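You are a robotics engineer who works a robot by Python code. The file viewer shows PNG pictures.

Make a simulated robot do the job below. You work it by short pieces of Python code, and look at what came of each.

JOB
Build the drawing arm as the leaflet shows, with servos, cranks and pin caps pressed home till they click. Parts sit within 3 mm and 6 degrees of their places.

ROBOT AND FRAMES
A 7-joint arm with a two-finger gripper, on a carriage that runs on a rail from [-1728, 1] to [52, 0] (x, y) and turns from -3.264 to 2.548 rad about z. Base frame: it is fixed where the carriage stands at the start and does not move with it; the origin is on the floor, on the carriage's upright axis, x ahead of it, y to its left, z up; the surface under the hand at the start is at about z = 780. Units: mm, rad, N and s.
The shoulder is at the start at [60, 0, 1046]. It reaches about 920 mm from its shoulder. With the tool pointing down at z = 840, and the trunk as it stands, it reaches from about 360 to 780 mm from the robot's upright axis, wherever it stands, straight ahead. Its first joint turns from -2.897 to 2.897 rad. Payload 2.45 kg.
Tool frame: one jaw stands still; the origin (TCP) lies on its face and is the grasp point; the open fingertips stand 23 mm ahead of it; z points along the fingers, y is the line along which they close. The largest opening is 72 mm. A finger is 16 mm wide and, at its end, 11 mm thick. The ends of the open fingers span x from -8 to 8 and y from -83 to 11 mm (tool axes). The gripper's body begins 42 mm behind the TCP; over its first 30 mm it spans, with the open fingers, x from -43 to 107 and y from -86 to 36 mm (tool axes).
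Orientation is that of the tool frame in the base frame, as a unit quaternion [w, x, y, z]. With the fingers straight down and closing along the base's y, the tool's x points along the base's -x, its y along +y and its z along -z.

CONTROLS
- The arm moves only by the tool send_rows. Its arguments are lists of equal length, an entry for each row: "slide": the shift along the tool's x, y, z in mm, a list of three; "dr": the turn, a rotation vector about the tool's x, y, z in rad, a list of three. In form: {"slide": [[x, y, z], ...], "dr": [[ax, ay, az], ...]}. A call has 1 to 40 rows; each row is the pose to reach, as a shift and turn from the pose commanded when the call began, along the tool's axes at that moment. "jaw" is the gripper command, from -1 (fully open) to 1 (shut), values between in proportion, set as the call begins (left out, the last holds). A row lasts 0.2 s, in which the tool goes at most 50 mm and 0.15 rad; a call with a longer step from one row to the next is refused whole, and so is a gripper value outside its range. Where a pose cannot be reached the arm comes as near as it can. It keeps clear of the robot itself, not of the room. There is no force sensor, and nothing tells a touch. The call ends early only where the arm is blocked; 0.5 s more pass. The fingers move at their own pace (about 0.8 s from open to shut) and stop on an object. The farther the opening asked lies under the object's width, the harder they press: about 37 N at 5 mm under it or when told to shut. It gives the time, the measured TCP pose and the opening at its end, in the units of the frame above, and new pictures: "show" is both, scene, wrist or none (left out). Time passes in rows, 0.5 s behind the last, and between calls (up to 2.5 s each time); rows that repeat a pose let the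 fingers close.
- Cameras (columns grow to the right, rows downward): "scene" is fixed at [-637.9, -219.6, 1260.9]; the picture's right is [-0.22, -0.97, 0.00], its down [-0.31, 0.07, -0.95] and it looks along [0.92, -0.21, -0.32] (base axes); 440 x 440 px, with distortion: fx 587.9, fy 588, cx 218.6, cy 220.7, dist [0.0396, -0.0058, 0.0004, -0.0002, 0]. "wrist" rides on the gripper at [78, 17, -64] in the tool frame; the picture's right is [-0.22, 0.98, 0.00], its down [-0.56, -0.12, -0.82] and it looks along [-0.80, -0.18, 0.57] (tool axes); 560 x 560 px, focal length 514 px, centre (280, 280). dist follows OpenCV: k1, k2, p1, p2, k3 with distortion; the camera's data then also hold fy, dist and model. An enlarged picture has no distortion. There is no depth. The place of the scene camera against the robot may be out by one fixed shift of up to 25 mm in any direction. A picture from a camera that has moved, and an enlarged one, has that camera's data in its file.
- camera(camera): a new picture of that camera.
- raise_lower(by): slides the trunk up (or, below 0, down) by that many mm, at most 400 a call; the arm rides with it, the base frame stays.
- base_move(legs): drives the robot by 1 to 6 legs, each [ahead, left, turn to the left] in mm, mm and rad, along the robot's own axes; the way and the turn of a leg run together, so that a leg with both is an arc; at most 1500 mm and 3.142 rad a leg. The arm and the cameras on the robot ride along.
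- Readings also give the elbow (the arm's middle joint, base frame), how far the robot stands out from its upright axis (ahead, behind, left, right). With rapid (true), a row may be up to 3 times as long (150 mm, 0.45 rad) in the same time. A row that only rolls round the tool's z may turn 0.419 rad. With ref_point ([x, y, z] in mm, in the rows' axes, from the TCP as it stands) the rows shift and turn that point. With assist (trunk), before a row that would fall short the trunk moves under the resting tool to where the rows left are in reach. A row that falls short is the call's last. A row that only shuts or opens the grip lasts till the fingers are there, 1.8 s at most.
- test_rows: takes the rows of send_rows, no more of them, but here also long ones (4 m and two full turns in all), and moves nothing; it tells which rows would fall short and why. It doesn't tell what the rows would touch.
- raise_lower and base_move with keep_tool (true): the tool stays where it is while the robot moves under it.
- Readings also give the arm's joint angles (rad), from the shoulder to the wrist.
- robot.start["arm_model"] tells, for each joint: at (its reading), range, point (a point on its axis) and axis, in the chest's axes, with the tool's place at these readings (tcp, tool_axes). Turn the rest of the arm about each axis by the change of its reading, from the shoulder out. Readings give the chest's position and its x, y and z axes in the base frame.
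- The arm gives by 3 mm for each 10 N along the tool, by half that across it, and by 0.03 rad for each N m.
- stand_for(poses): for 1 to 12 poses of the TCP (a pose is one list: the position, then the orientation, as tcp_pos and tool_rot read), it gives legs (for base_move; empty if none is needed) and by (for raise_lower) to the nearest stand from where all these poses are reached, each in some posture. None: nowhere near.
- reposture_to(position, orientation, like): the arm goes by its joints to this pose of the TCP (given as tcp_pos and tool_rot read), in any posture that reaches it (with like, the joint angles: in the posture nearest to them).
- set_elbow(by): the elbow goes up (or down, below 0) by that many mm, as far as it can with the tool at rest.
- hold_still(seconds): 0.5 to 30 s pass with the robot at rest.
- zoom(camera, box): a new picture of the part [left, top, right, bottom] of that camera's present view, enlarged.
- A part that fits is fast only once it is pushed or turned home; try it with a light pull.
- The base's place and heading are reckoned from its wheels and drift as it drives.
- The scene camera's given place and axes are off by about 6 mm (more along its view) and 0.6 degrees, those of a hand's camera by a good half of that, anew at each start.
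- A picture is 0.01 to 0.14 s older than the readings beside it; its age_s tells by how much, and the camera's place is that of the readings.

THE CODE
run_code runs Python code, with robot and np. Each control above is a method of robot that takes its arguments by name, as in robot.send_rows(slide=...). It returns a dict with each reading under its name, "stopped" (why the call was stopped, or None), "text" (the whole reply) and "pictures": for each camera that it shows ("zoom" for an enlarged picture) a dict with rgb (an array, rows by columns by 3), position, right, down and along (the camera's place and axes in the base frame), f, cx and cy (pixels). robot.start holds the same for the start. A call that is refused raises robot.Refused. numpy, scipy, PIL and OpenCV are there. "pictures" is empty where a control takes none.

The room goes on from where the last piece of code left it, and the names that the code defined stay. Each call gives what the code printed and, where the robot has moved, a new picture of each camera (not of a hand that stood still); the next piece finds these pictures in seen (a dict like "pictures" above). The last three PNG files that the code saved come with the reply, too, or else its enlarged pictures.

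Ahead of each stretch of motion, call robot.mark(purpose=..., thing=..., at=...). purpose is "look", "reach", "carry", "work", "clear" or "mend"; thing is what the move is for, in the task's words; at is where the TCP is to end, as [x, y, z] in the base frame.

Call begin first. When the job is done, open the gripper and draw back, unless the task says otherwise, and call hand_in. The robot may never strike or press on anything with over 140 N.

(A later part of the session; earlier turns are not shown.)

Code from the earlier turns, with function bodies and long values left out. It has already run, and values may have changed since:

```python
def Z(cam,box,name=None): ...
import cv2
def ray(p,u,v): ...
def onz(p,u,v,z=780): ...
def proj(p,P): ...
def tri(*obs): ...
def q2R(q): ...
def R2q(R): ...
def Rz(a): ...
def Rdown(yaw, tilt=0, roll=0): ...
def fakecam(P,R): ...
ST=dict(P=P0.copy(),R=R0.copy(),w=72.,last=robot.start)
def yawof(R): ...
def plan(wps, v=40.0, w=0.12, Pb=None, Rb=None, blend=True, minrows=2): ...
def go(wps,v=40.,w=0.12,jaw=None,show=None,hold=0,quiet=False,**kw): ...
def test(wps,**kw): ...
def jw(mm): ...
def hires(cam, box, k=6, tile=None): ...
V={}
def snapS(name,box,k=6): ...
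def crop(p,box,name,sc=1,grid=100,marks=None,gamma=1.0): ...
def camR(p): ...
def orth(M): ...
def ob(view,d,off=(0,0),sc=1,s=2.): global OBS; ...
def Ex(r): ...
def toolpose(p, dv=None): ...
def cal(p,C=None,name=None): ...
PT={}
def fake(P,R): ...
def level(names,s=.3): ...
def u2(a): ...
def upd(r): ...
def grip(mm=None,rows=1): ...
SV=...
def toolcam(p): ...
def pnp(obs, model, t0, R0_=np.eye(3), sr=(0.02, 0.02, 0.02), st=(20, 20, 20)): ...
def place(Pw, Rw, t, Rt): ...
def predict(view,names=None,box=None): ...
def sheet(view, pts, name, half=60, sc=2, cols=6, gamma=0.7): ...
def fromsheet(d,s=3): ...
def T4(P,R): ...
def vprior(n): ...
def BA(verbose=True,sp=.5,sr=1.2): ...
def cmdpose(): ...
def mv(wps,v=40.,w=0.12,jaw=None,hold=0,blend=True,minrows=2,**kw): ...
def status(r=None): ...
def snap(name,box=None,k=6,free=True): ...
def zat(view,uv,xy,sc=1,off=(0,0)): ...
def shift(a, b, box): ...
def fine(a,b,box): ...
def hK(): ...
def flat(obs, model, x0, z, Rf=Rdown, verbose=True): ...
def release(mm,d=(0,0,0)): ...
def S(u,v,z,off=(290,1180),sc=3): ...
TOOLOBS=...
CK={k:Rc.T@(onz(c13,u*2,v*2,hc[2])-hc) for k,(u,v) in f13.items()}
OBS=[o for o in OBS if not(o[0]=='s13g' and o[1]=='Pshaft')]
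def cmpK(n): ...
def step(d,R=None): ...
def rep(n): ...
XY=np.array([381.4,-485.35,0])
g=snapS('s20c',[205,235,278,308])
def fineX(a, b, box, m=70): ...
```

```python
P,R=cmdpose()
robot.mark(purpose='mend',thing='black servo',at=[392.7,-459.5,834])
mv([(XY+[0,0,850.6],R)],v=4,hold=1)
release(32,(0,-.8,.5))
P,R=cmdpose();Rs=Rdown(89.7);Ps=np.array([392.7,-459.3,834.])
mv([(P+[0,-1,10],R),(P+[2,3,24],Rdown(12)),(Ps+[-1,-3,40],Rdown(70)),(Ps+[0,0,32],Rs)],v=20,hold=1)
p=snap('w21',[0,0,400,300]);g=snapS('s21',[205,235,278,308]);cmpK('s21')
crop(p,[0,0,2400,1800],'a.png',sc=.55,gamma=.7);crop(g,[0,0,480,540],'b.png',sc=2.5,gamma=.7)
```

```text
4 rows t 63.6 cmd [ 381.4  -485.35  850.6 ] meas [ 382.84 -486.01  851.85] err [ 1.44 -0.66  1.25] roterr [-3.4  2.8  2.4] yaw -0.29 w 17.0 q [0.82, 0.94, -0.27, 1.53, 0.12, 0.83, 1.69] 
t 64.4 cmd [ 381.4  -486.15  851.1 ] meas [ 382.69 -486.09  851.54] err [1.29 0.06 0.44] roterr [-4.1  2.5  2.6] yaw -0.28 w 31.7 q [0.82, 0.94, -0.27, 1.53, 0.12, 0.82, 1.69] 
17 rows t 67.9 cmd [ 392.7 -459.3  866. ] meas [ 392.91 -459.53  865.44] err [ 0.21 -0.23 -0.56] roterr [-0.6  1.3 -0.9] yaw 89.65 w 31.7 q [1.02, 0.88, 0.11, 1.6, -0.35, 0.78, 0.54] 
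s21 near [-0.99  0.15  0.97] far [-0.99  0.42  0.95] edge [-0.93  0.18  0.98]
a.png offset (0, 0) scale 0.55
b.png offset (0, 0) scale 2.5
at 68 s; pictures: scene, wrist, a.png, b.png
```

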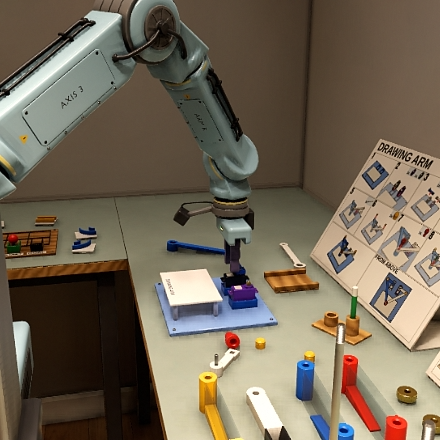

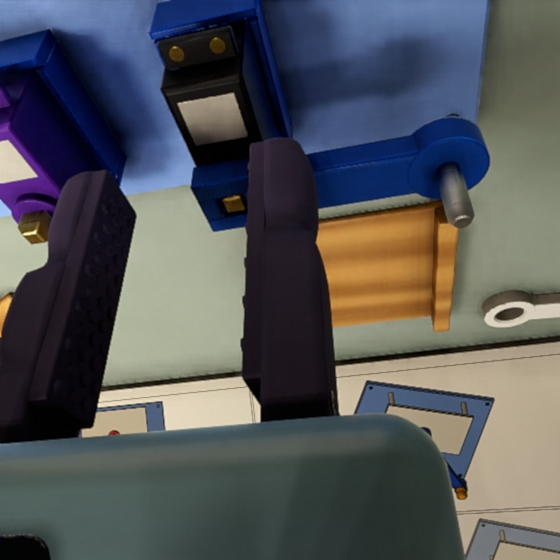

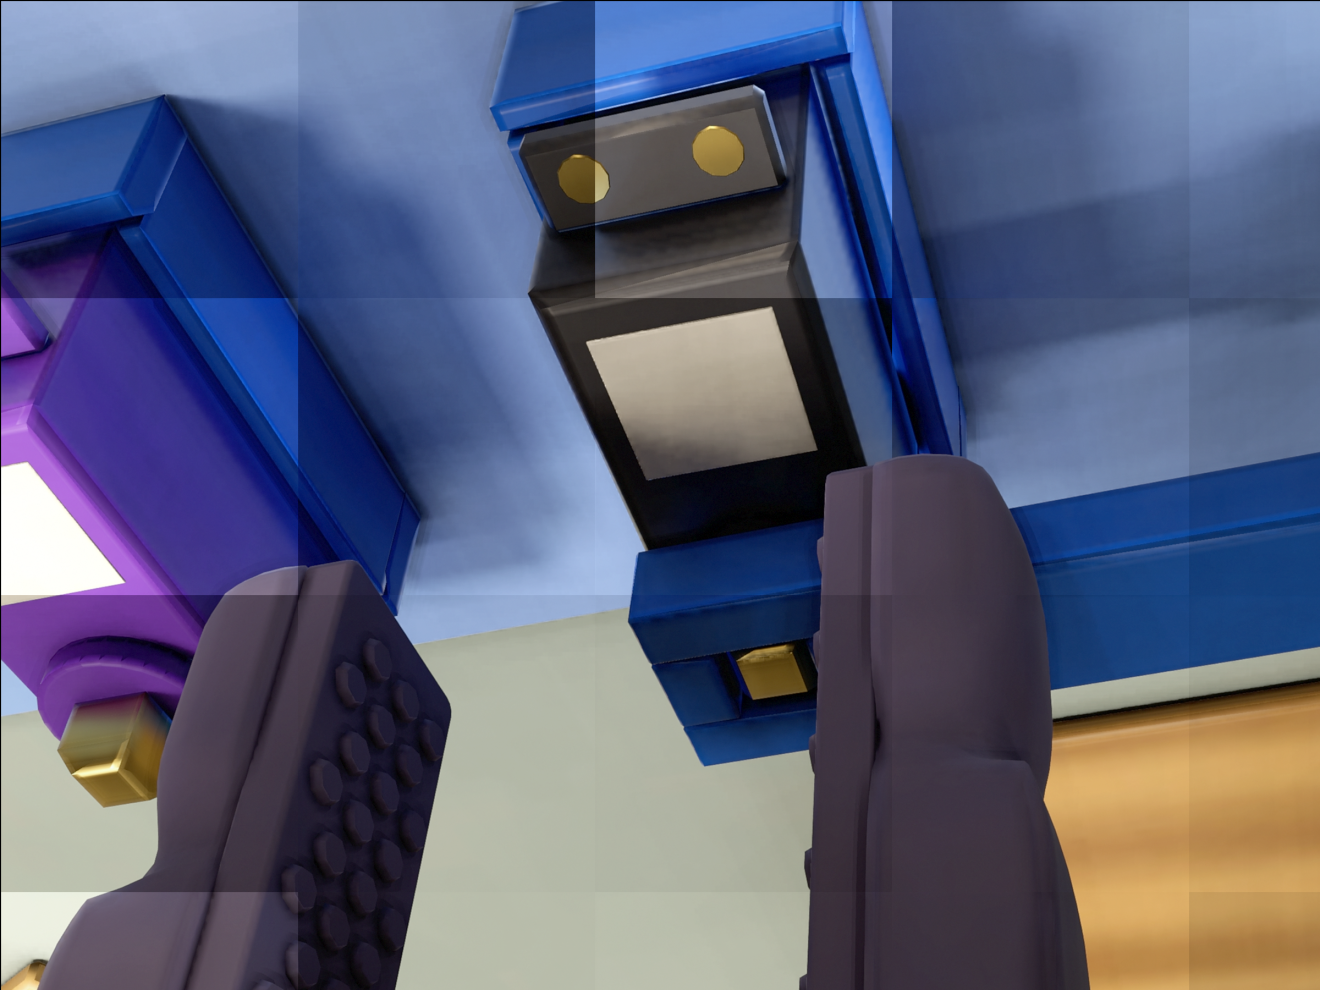

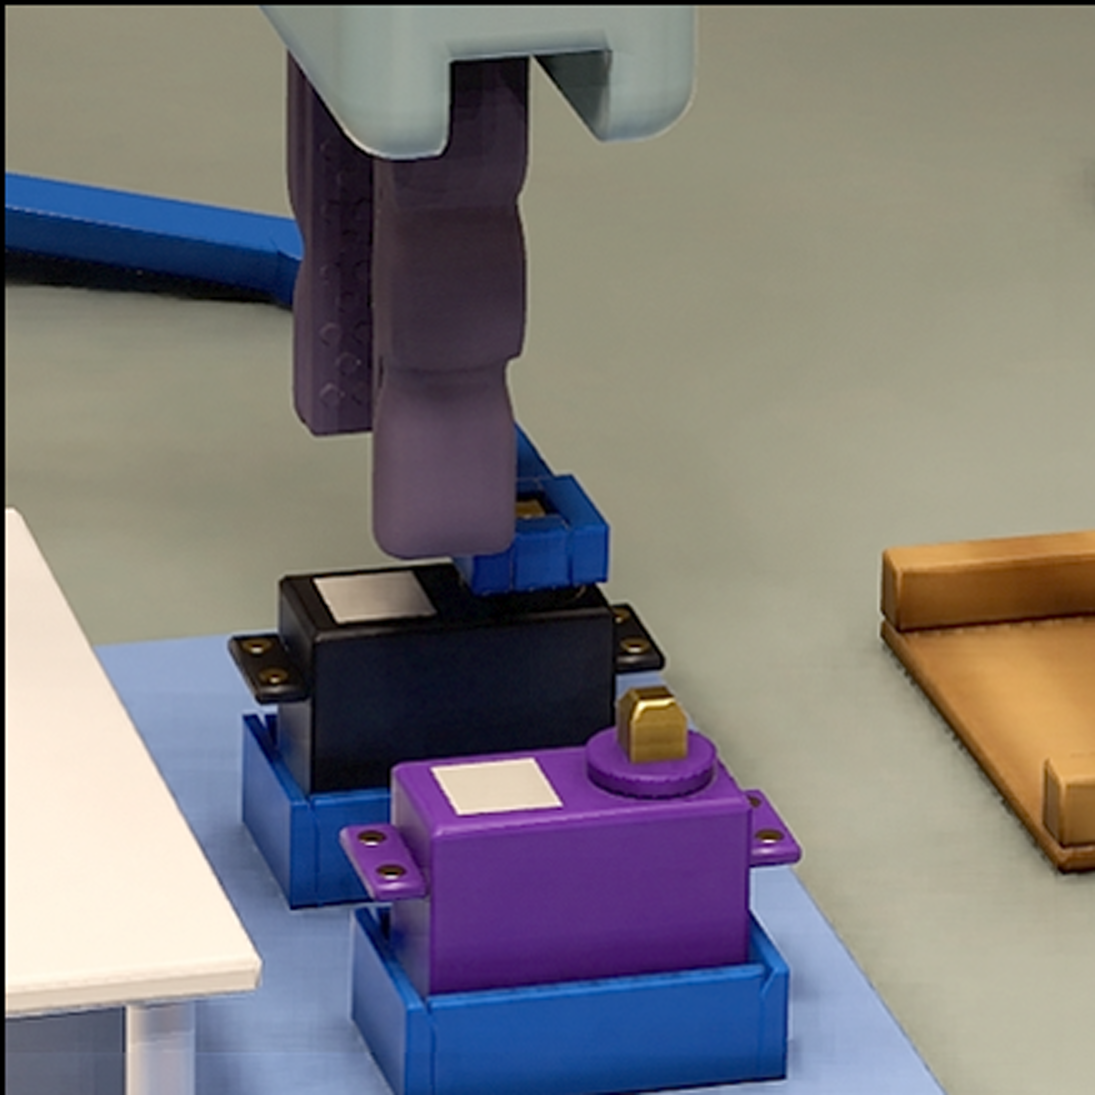

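```python
t21,R21=pnp([(toolcam('w21'),dict(kl1=(771,307),kl2=(818,450),kl3=(647,480),kl4=(586,341),kd1=(718,151),kd2=(583,179)),.55,(0,0))],SV,np.array([-8,-11,77.]),sr=(.003,.003,.03),st=(5,5,.6))
P,R=cmdpose()
Pg=P+R@np.array([0,t21[1]+10.6,32.]);print(Pg)
mv([(Pg,R)],v=12,hold=1)
grip()
P,R=cmdpose();XY=np.array([391.3,P[1]-.2,0])
mv([(XY+[0,0,858],R)],v=8,hold=1)
p=snap('w22',[60,0,320,270]);g=snapS('s22',[205,235,278,308])
print(fine('s15g','s22',[88,250,126,284]),fine('s15g','s22',[246,240,272,272]))
crop(p,[0,0,2400,1800],'a.png',sc=.7,gamma=.7);crop(g,[0,0,480,540],'b.png',sc=2.5,gamma=.7)
```

```text
t [ -8.28 -10.71  76.8 ] rot deg [-0.02 -0.01  0.13] res [ 0. -1.  0. -2. -2. -0. -1.  3.  0. -0.  2.  0.]
[ 392.59 -459.3   834.  ]
6 rows t 69.2 cmd [ 392.59 -459.3   834.  ] meas [ 392.88 -459.21  833.15] err [ 0.29  0.09 -0.85] roterr [-0.9  0.6 -4.7] yaw 89.43 w 31.7 q [1.01, 0.94, 0.1, 1.59, -0.33, 0.72, 0.56] 
t 70.0 cmd [ 392.59 -459.3   834.  ] meas [ 393.11 -459.8   834.75] err [ 0.52 -0.5   0.75] roterr [-0.6  1.7 -4.3] yaw 89.46 w 18.8 q [1.01, 0.93, 0.1, 1.59, -0.33, 0.72, 0.56] 
6 rows t 71.3 cmd [ 391.3 -459.5  858. ] meas [ 391.27 -459.91  857.4 ] err [-0.03 -0.41 -0.6 ] roterr [ 0.4  0.7 -4.9] yaw 89.42 w 18.8 q [1.01, 0.89, 0.1, 1.6, -0.33, 0.77, 0.54] 
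[ -1.63 -67.35   0.94] [ -0.82 -67.3    0.91]
a.png offset (0, 0) scale 0.7
b.png offset (0, 0) scale 2.5
at 71 s; pictures: scene, wrist, a.png, b.png
```

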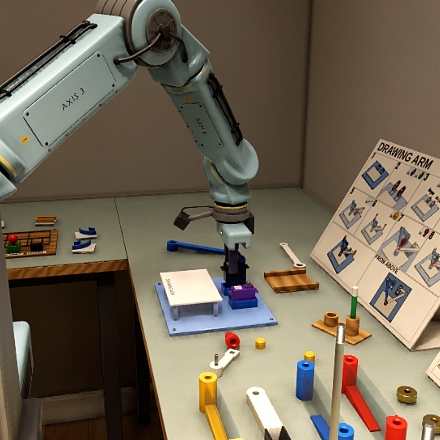

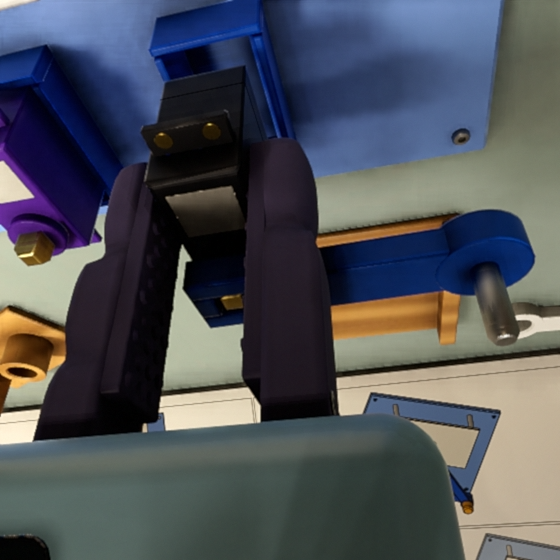

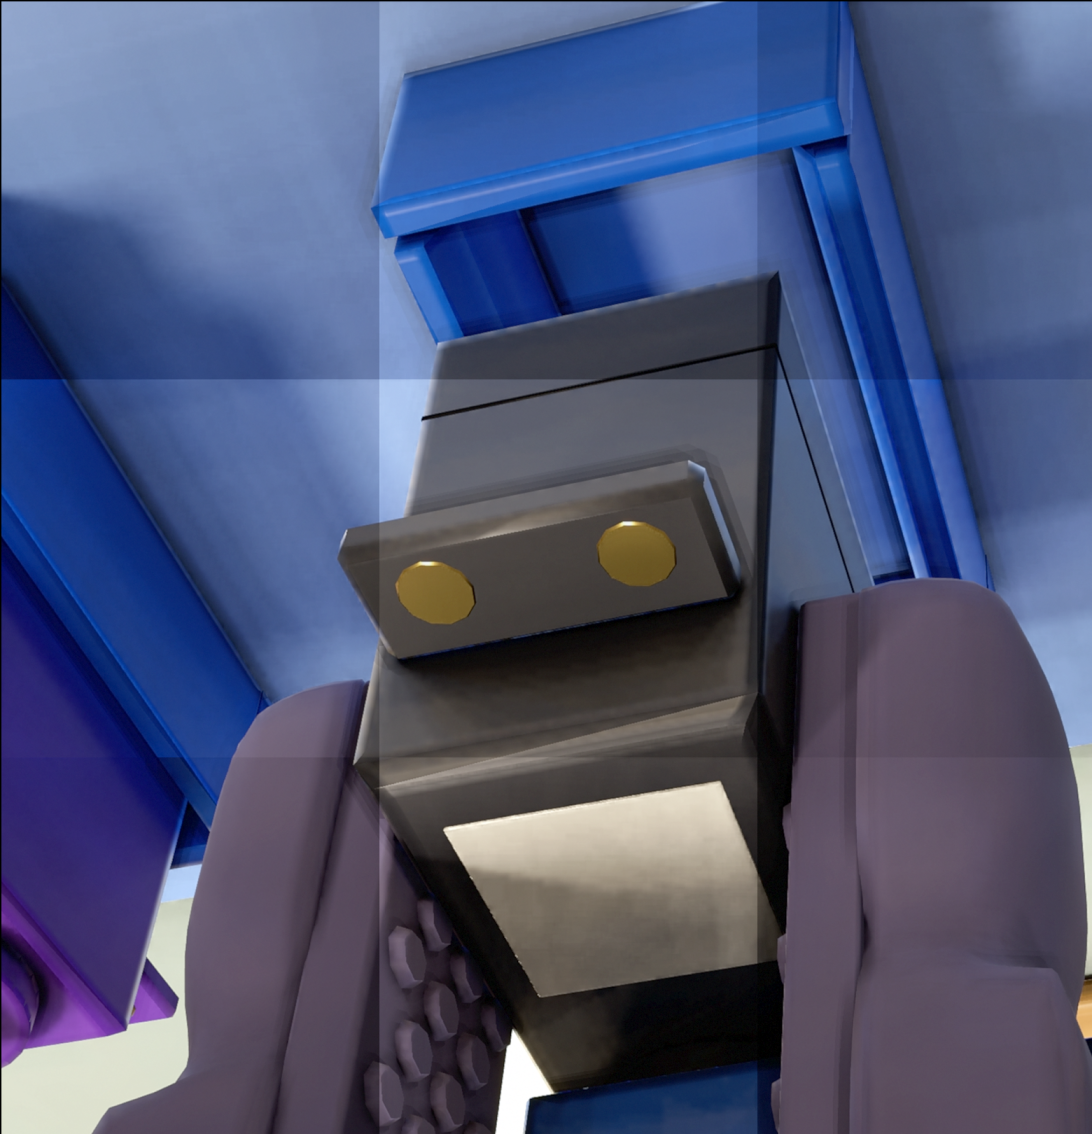

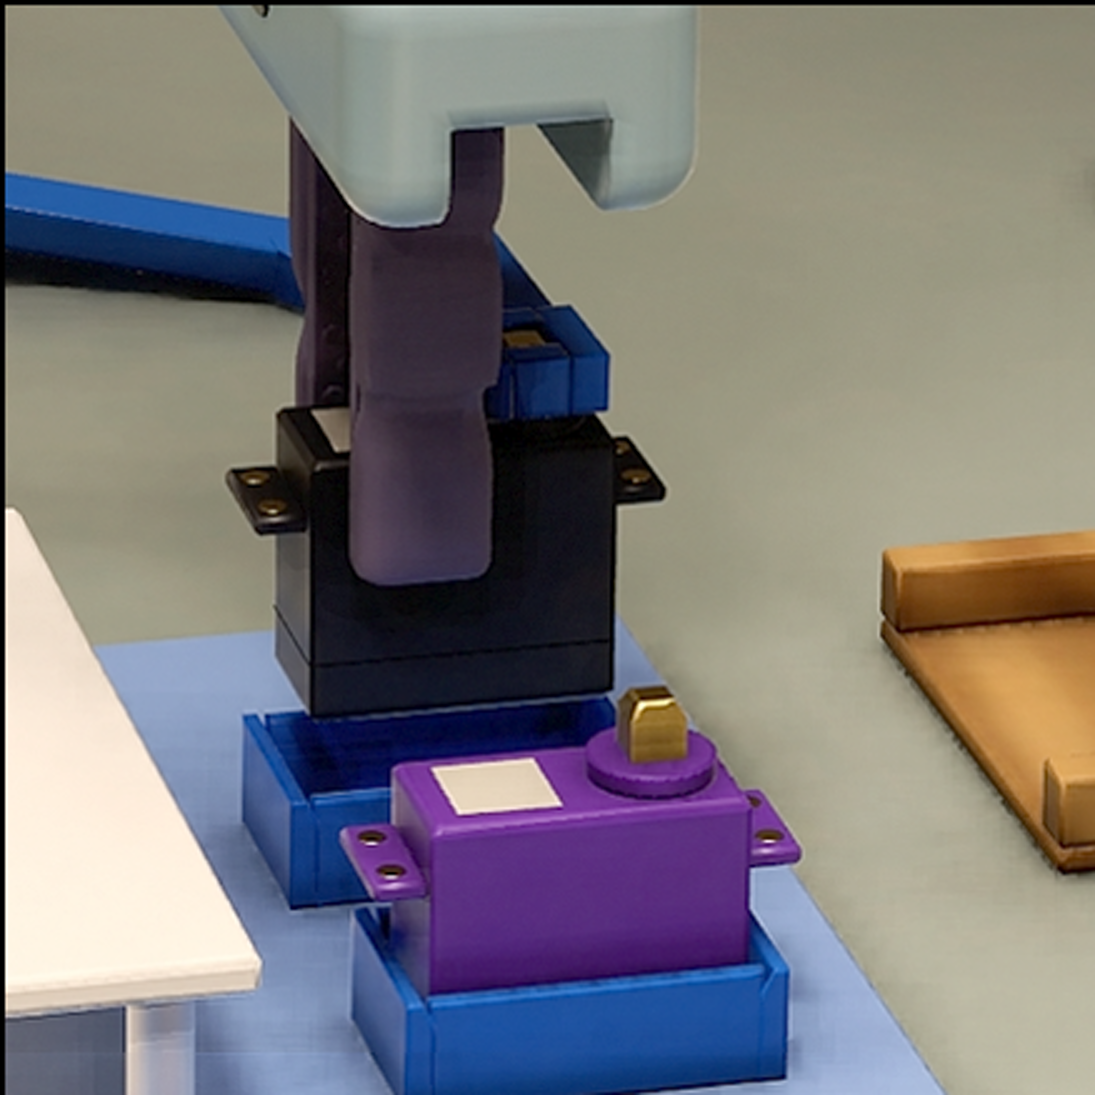

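```python
P,R=cmdpose();XY=np.array([391.2,-459.6,0])
robot.mark(purpose='work',thing='black servo',at=[XY[0],XY[1],834.5])
mv([(XY+[0,0,827],R)],v=6,hold=2)
def rep(n):
    snapS(n,[205,235,278,308]);snap('w'+n,[100,0,280,180],free=False)
    print('    near',fine('s15g',n,[88,250,126,284]),'far',fine('s15g',n,[246,240,272,272]))
rep('s23a')
crop(V['ws23a'],[0,0,1080,1080],'a.png',gamma=.7);crop(V['s23a'],[0,0,480,540],'b.png',sc=2.5,gamma=.7)
```

```text
9 rows t 73.2 cmd [ 391.2 -459.6  827. ] meas [ 391.18 -460.65  834.98] err [-0.02 -1.05  7.98] roterr [-2.2 -1.1 -4.7] yaw 89.43 w 18.8 q [1.01, 0.94, 0.1, 1.59, -0.32, 0.72, 0.55] 
    near [-0.09  0.12  0.98] far [-0.07 -0.16  0.95]
a.png offset (0, 0) scale 1
b.png offset (0, 0) scale 2.5
at 73 s; pictures: scene, wrist, a.png, b.png
```

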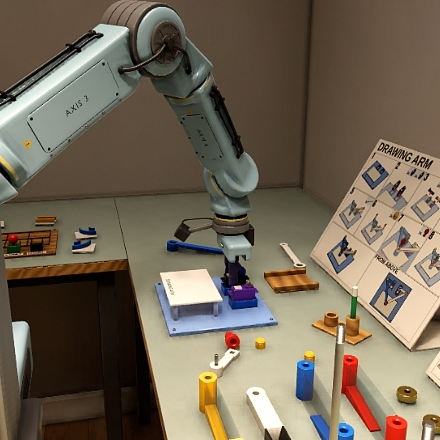

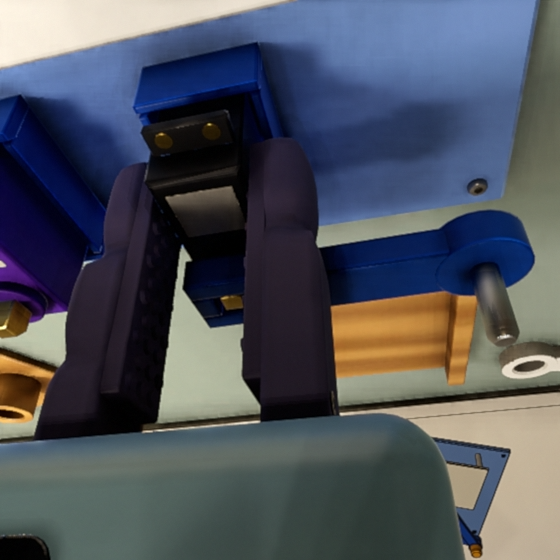

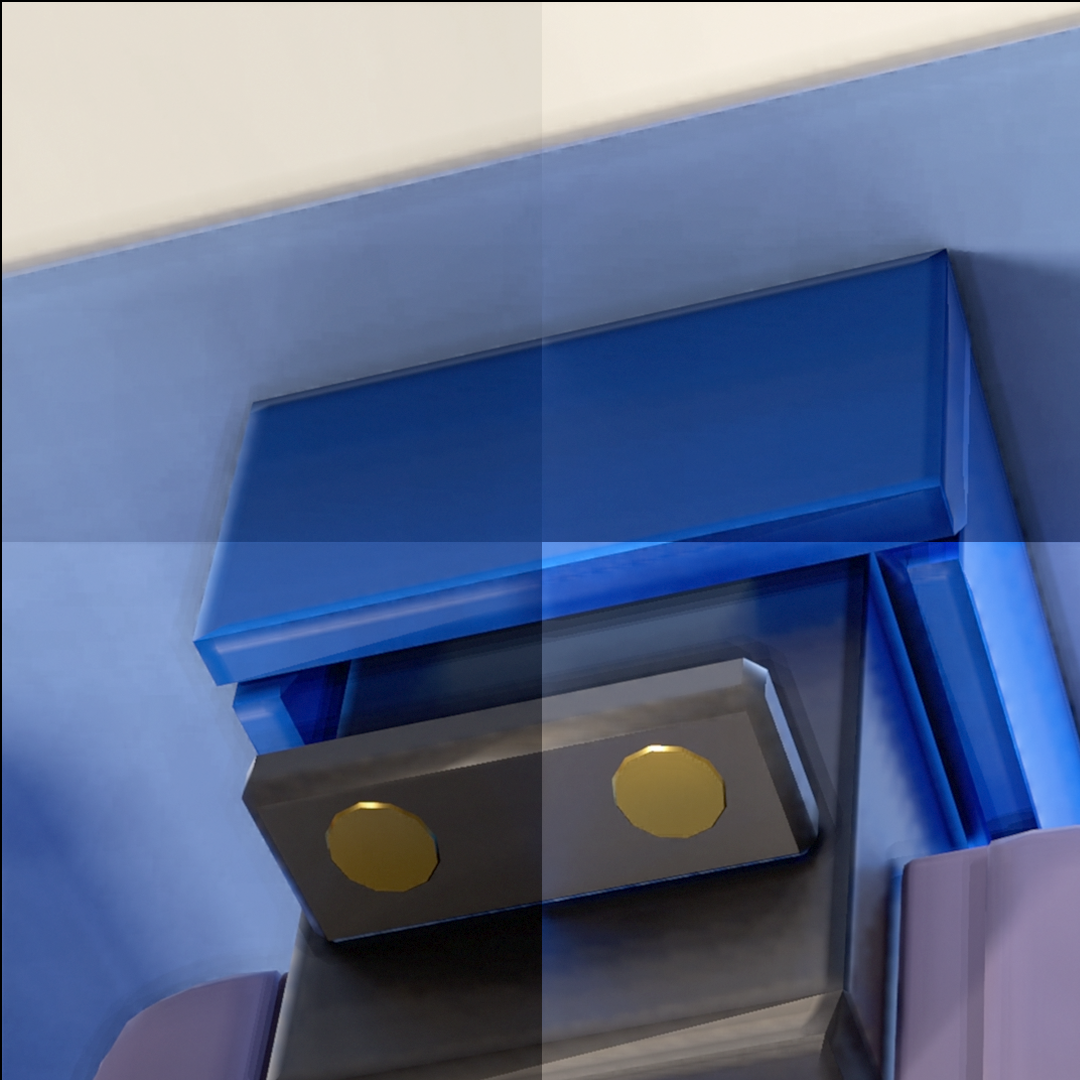

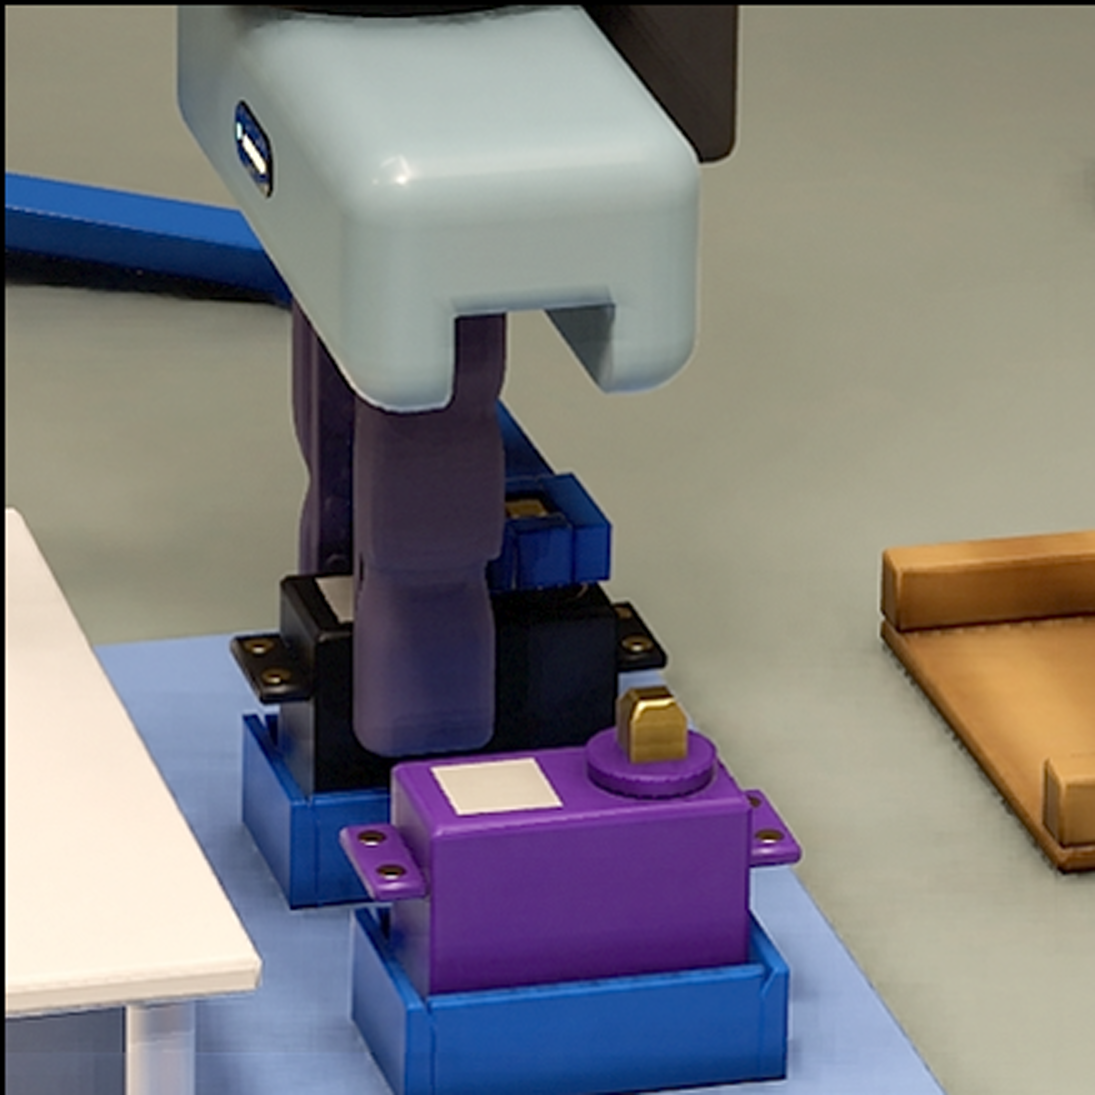

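```python
mv([(XY+[0,0,836.5],R)],v=5,hold=4)
rep('s23b');print(fine('ws23a','ws23b',[880,210,1000,330]),fine('ws23a','ws23b',[600,720,740,860]))
crop(V['s23b'],[0,0,480,540],'b.png',sc=2,gamma=.7)
```

```text
8 rows t 74.9 cmd [ 391.2 -459.6  836.5] meas [ 391.1  -460.76  834.99] err [-0.1  -1.16 -1.51] roterr [-1.  -1.3 -4.5] yaw 89.44 w 18.8 q [1.01, 0.93, 0.1, 1.6, -0.32, 0.72, 0.55] 
    near [0.05 0.06 0.98] far [-0.01 -0.13  0.94]
[ 0.75 -0.75  1.  ] [0.32 0.03 1.  ]
b.png offset (0, 0) scale 2
at 75 s; pictures: scene, wrist, b.png
```

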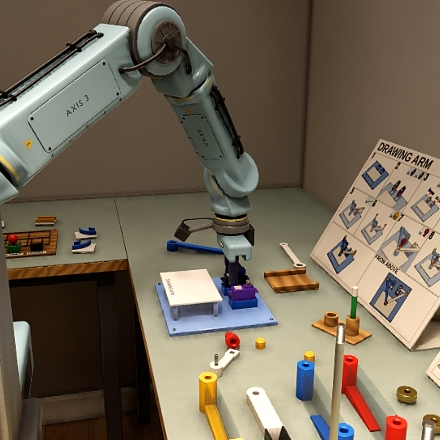

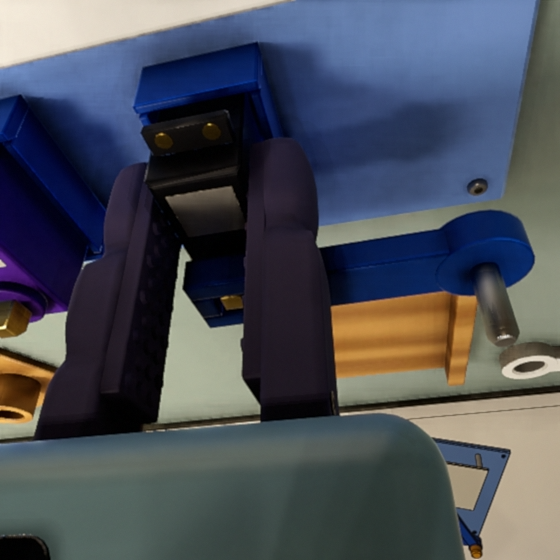

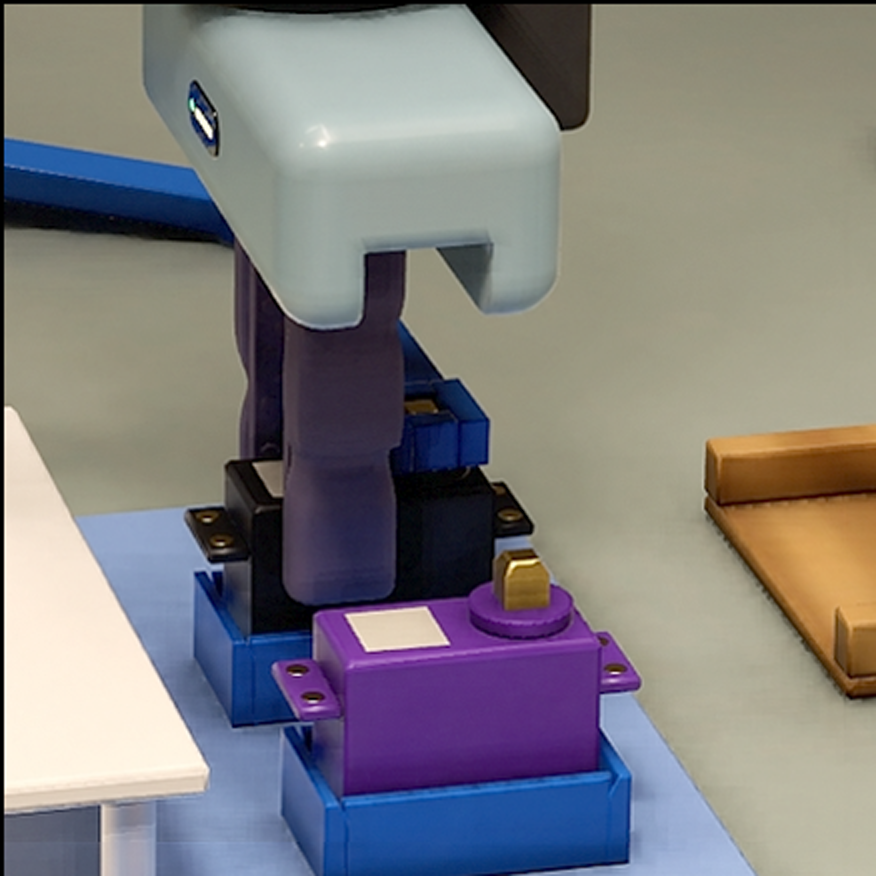

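```python
cS=cal('s1');zt=np.mean([PT['bh%d'%i][2] for i in(1,2,3,4)])
wh=np.array([S(*uv,zt) for uv in[(1012,482),(1104,388),(1283,432),(1193,530)]]);whc=wh.mean(0);yw=np.degrees(np.arctan2(*(PT['wpin']-whc)[1::-1]));print(whc,yw,np.linalg.norm((PT['wpin']-whc)[:2]))
Rw=Rdown(yw);Pw=np.array([whc[0],whc[1],804.4])+10.3*Rw[:,1]
robot.mark(purpose='clear',thing='black servo',at=[392,-459.6,875])
release(32,(0.8,0,-1.6))
P,R=cmdpose()
robot.mark(purpose='reach',thing='white crank',at=Pw.tolist())
mv([(P+[1,0,6],R),(P+[-2,2,42],R),([280,-432,888],Rdown(115)),(Pw+[12,-2,52],Rw),(Pw+[0,0,26],Rw)],v=35,hold=1)
p=snap('w24');g=snapS('s24',[205,235,278,380]);print('black',fine('s15g','s24',[88,250,126,284]),fine('s15g','s24',[246,240,272,272]))
crop(p,[0,0,3360,2640],'a.png',sc=.5,gamma=.8);crop(g,[0,0,480,900],'b.png',sc=1.6,gamma=.8)
```

```text
[ 164.4  -407.79  787.98] 140.28178429567294 55.24132130419871
t 75.7 cmd [ 392.  -459.6  834.9] meas [ 392.07 -459.27  835.83] err [0.07 0.33 0.93] roterr [-1.1 -2.1 -3.2] yaw 89.52 w 31.6 q [1.01, 0.93, 0.1, 1.6, -0.32, 0.72, 0.55] 
13 rows t 78.5 cmd [ 170.98 -399.87  830.4 ] meas [ 170.42 -398.82  829.22] err [-0.56  1.05 -1.18] roterr [-0.3 -6.2 -2.2] yaw 140.15 w 31.6 q [1.47, 0.76, 0.21, 2.17, -0.65, 0.31, -0.14] 
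black [-71.4   73.17   0.74] [  9.02 -37.82   0.68]
a.png offset (0, 0) scale 0.5
b.png offset (0, 0) scale 1.6
at 79 s; pictures: scene, wrist, a.png, b.png
```

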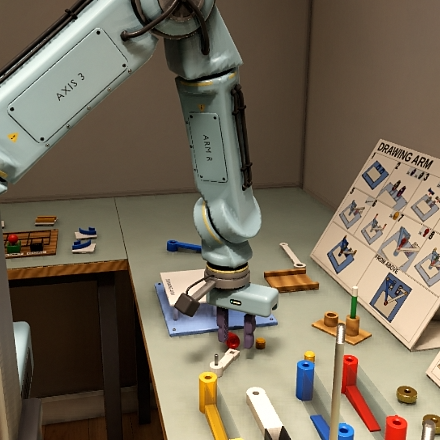

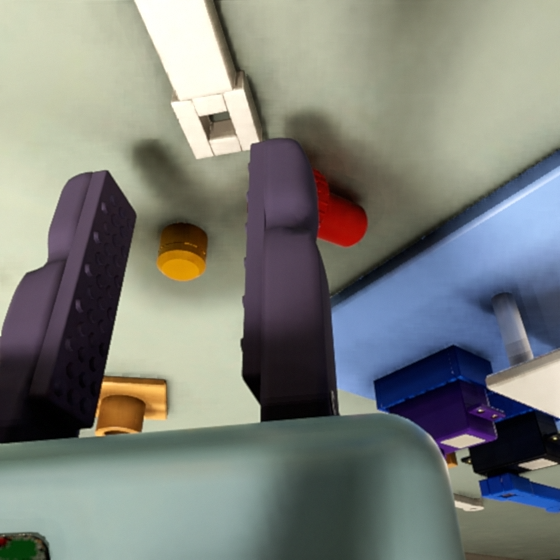

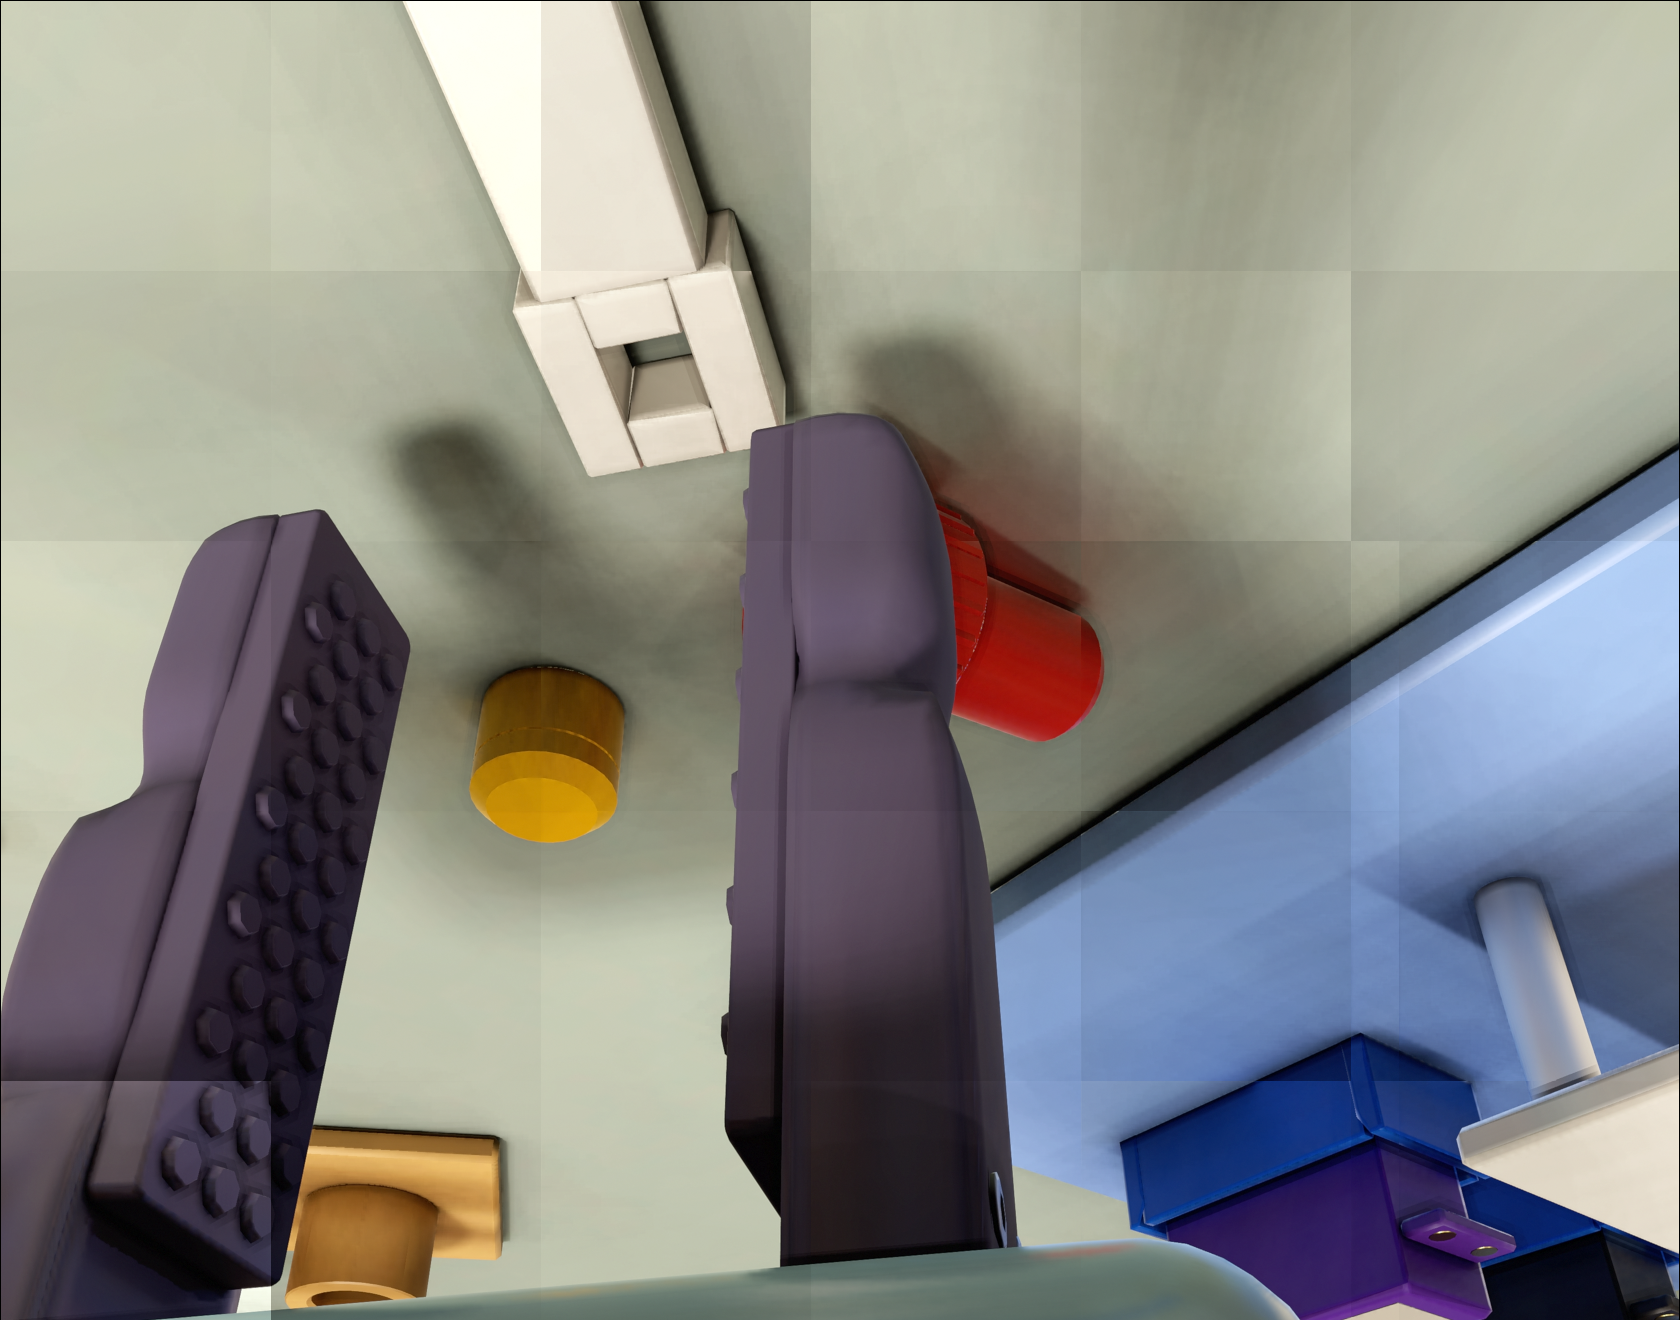

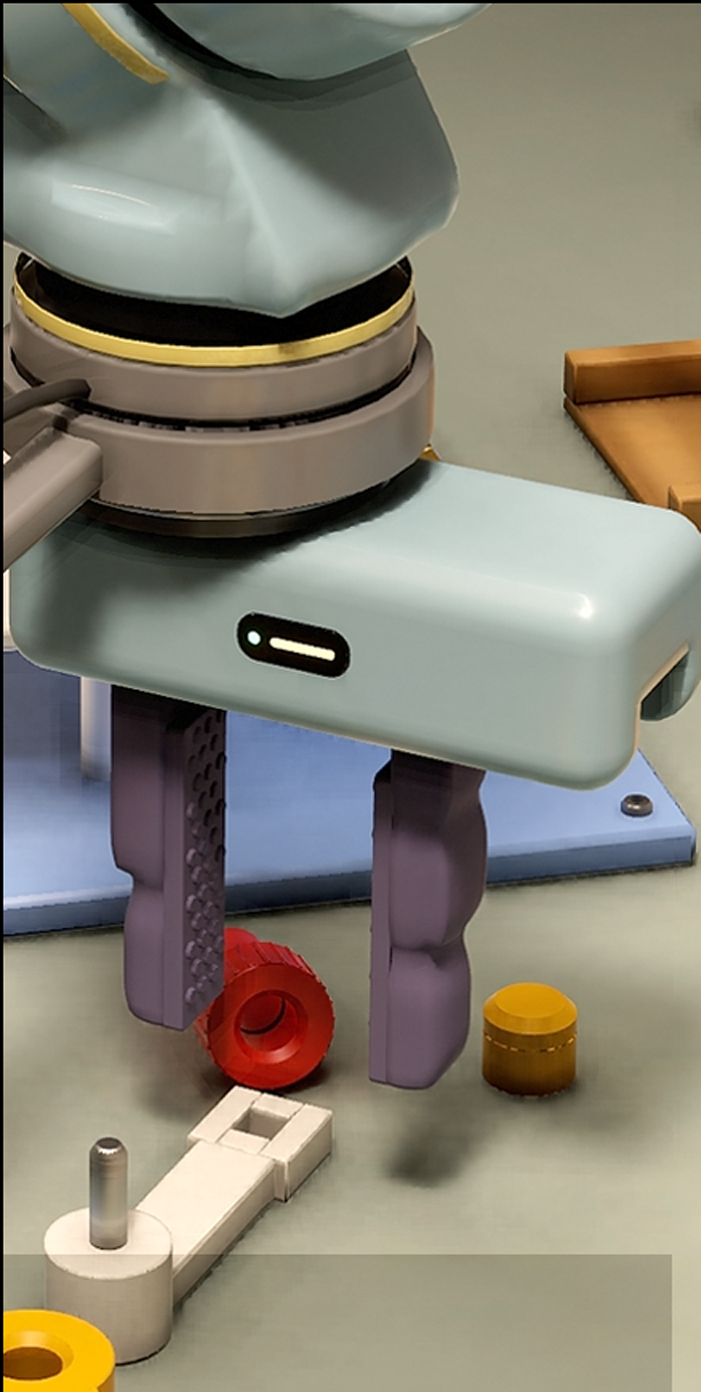

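```python
f24=dict(h1=(513,312),h2=(732,265),h4=(591,477),q1=(594,349),q2=(682,333),q3=(711,407),q4=(628,421),e1=(642,467),e2=(725,452))
ob('w24',dict(wh1=f24['h1'],wh2=f24['h2'],wh4=f24['h4'],cap1=(542,810),PbNL=(1360,1033),PbNR=(1120,1142)),(0,0),.5,5)
ob('s1',dict(wh1=(1193,530),wh2=(1012,482),wh4=(1283,432)),(290,1180),3,1.)
ob('s13g',dict(cap1=(1057,810)),(0,0),1.6,1.5);ob('s1',dict(cap1=(841,656)),(0,600),1,1.5)
OBS=[o for o in OBS if not(o[0]=='s13g')]
TOOLOBS+=[('s24','w24',(8,.3,23),183/1.6,1031/1.6,2),('s24','w24',(8,-31.9,23),369/1.6,1079/1.6,2)]
BA(False)
c=cal('w24');print([PT[k] for k in('wh1','wh2','wh4','cap1','cap2')],c['R'][:,2]*1e3)
zz=np.mean([(c['R'].T@(PT[k]-c['P']))[2] for k in('wh1','wh2','wh4')]);print(zz)
t24,R24=pnp([(toolcam('w24'),f24,.5,(0,0))],CK,np.array([0,-10,zz]),sr=(.004,.004,.02),st=(5,5,.2))
```

```text
cost 53.5 n 285 scene [11.17 17.1   7.82 15.67  1.71 -3.49] wrist [0.27 4.41 0.62 2.99 8.97 4.02] sd [0.21 0.22 0.26 1.03 1.06 1.12]
[array([ 151.76, -408.63,  788.3 ]), array([ 163.35, -395.09,  787.78]), array([ 165.48, -420.03,  788.28]), array([ 182.92, -459.05,  794.28]), array([ 127.  , -521.6 ,  794.22])] [   4.85   -0.81 -999.99]
41.31633271937355
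t [ -0.06 -10.06  41.29] rot deg [ 0.13  0.04 -0.78] res [ 1. -5. -8.  3. -0.  0. -1. -0.  4. -2.  2.  6.  0.  1.  1. -0. -1. -2.]
at 79 s; pictures: none, as the robot has not moved
```

```python
P,R=cmdpose()
Pg=P+[0.15,0,-25.0]
robot.mark(purpose='reach',thing='white crank',at=Pg.tolist())
mv([(Pg,R)],v=12,hold=1)
grip()
p=snap('w25',[60,0,280,270],free=False);g=snapS('s25',[195,320,268,393])
crop(p,[0,0,1400,1920],'a.png',sc=.9,gamma=1.3);crop(g,[0,0,480,540],'b.png',sc=2.5,gamma=.8)
print(ST['R'][:,2]*1e3,ST['Rr'][:,2]*1e3)
```

```text
5 rows t 79.6 cmd [ 171.13 -399.87  805.4 ] meas [ 171.56 -399.33  804.39] err [ 0.43  0.54 -1.01] roterr [-0.8 -4.6 -4.2] yaw 140.04 w 31.6 q [1.43, 0.82, 0.16, 2.16, -0.65, 0.24, -0.1] 
t 80.4 cmd [ 171.13 -399.87  805.4 ] meas [ 171.51 -399.43  804.4 ] err [ 0.38  0.43 -1.  ] roterr [-0.9 -4.6 -4.2] yaw 140.04 w 16.9 q [1.43, 0.82, 0.16, 2.16, -0.65, 0.24, -0.1] 
a.png offset (0, 0) scale 0.9
b.png offset (0, 0) scale 2.5
[   4.57   -0.93 -999.99] [   6.32   -0.17 -999.98]
at 80 s; pictures: scene, wrist, a.png, b.png
```

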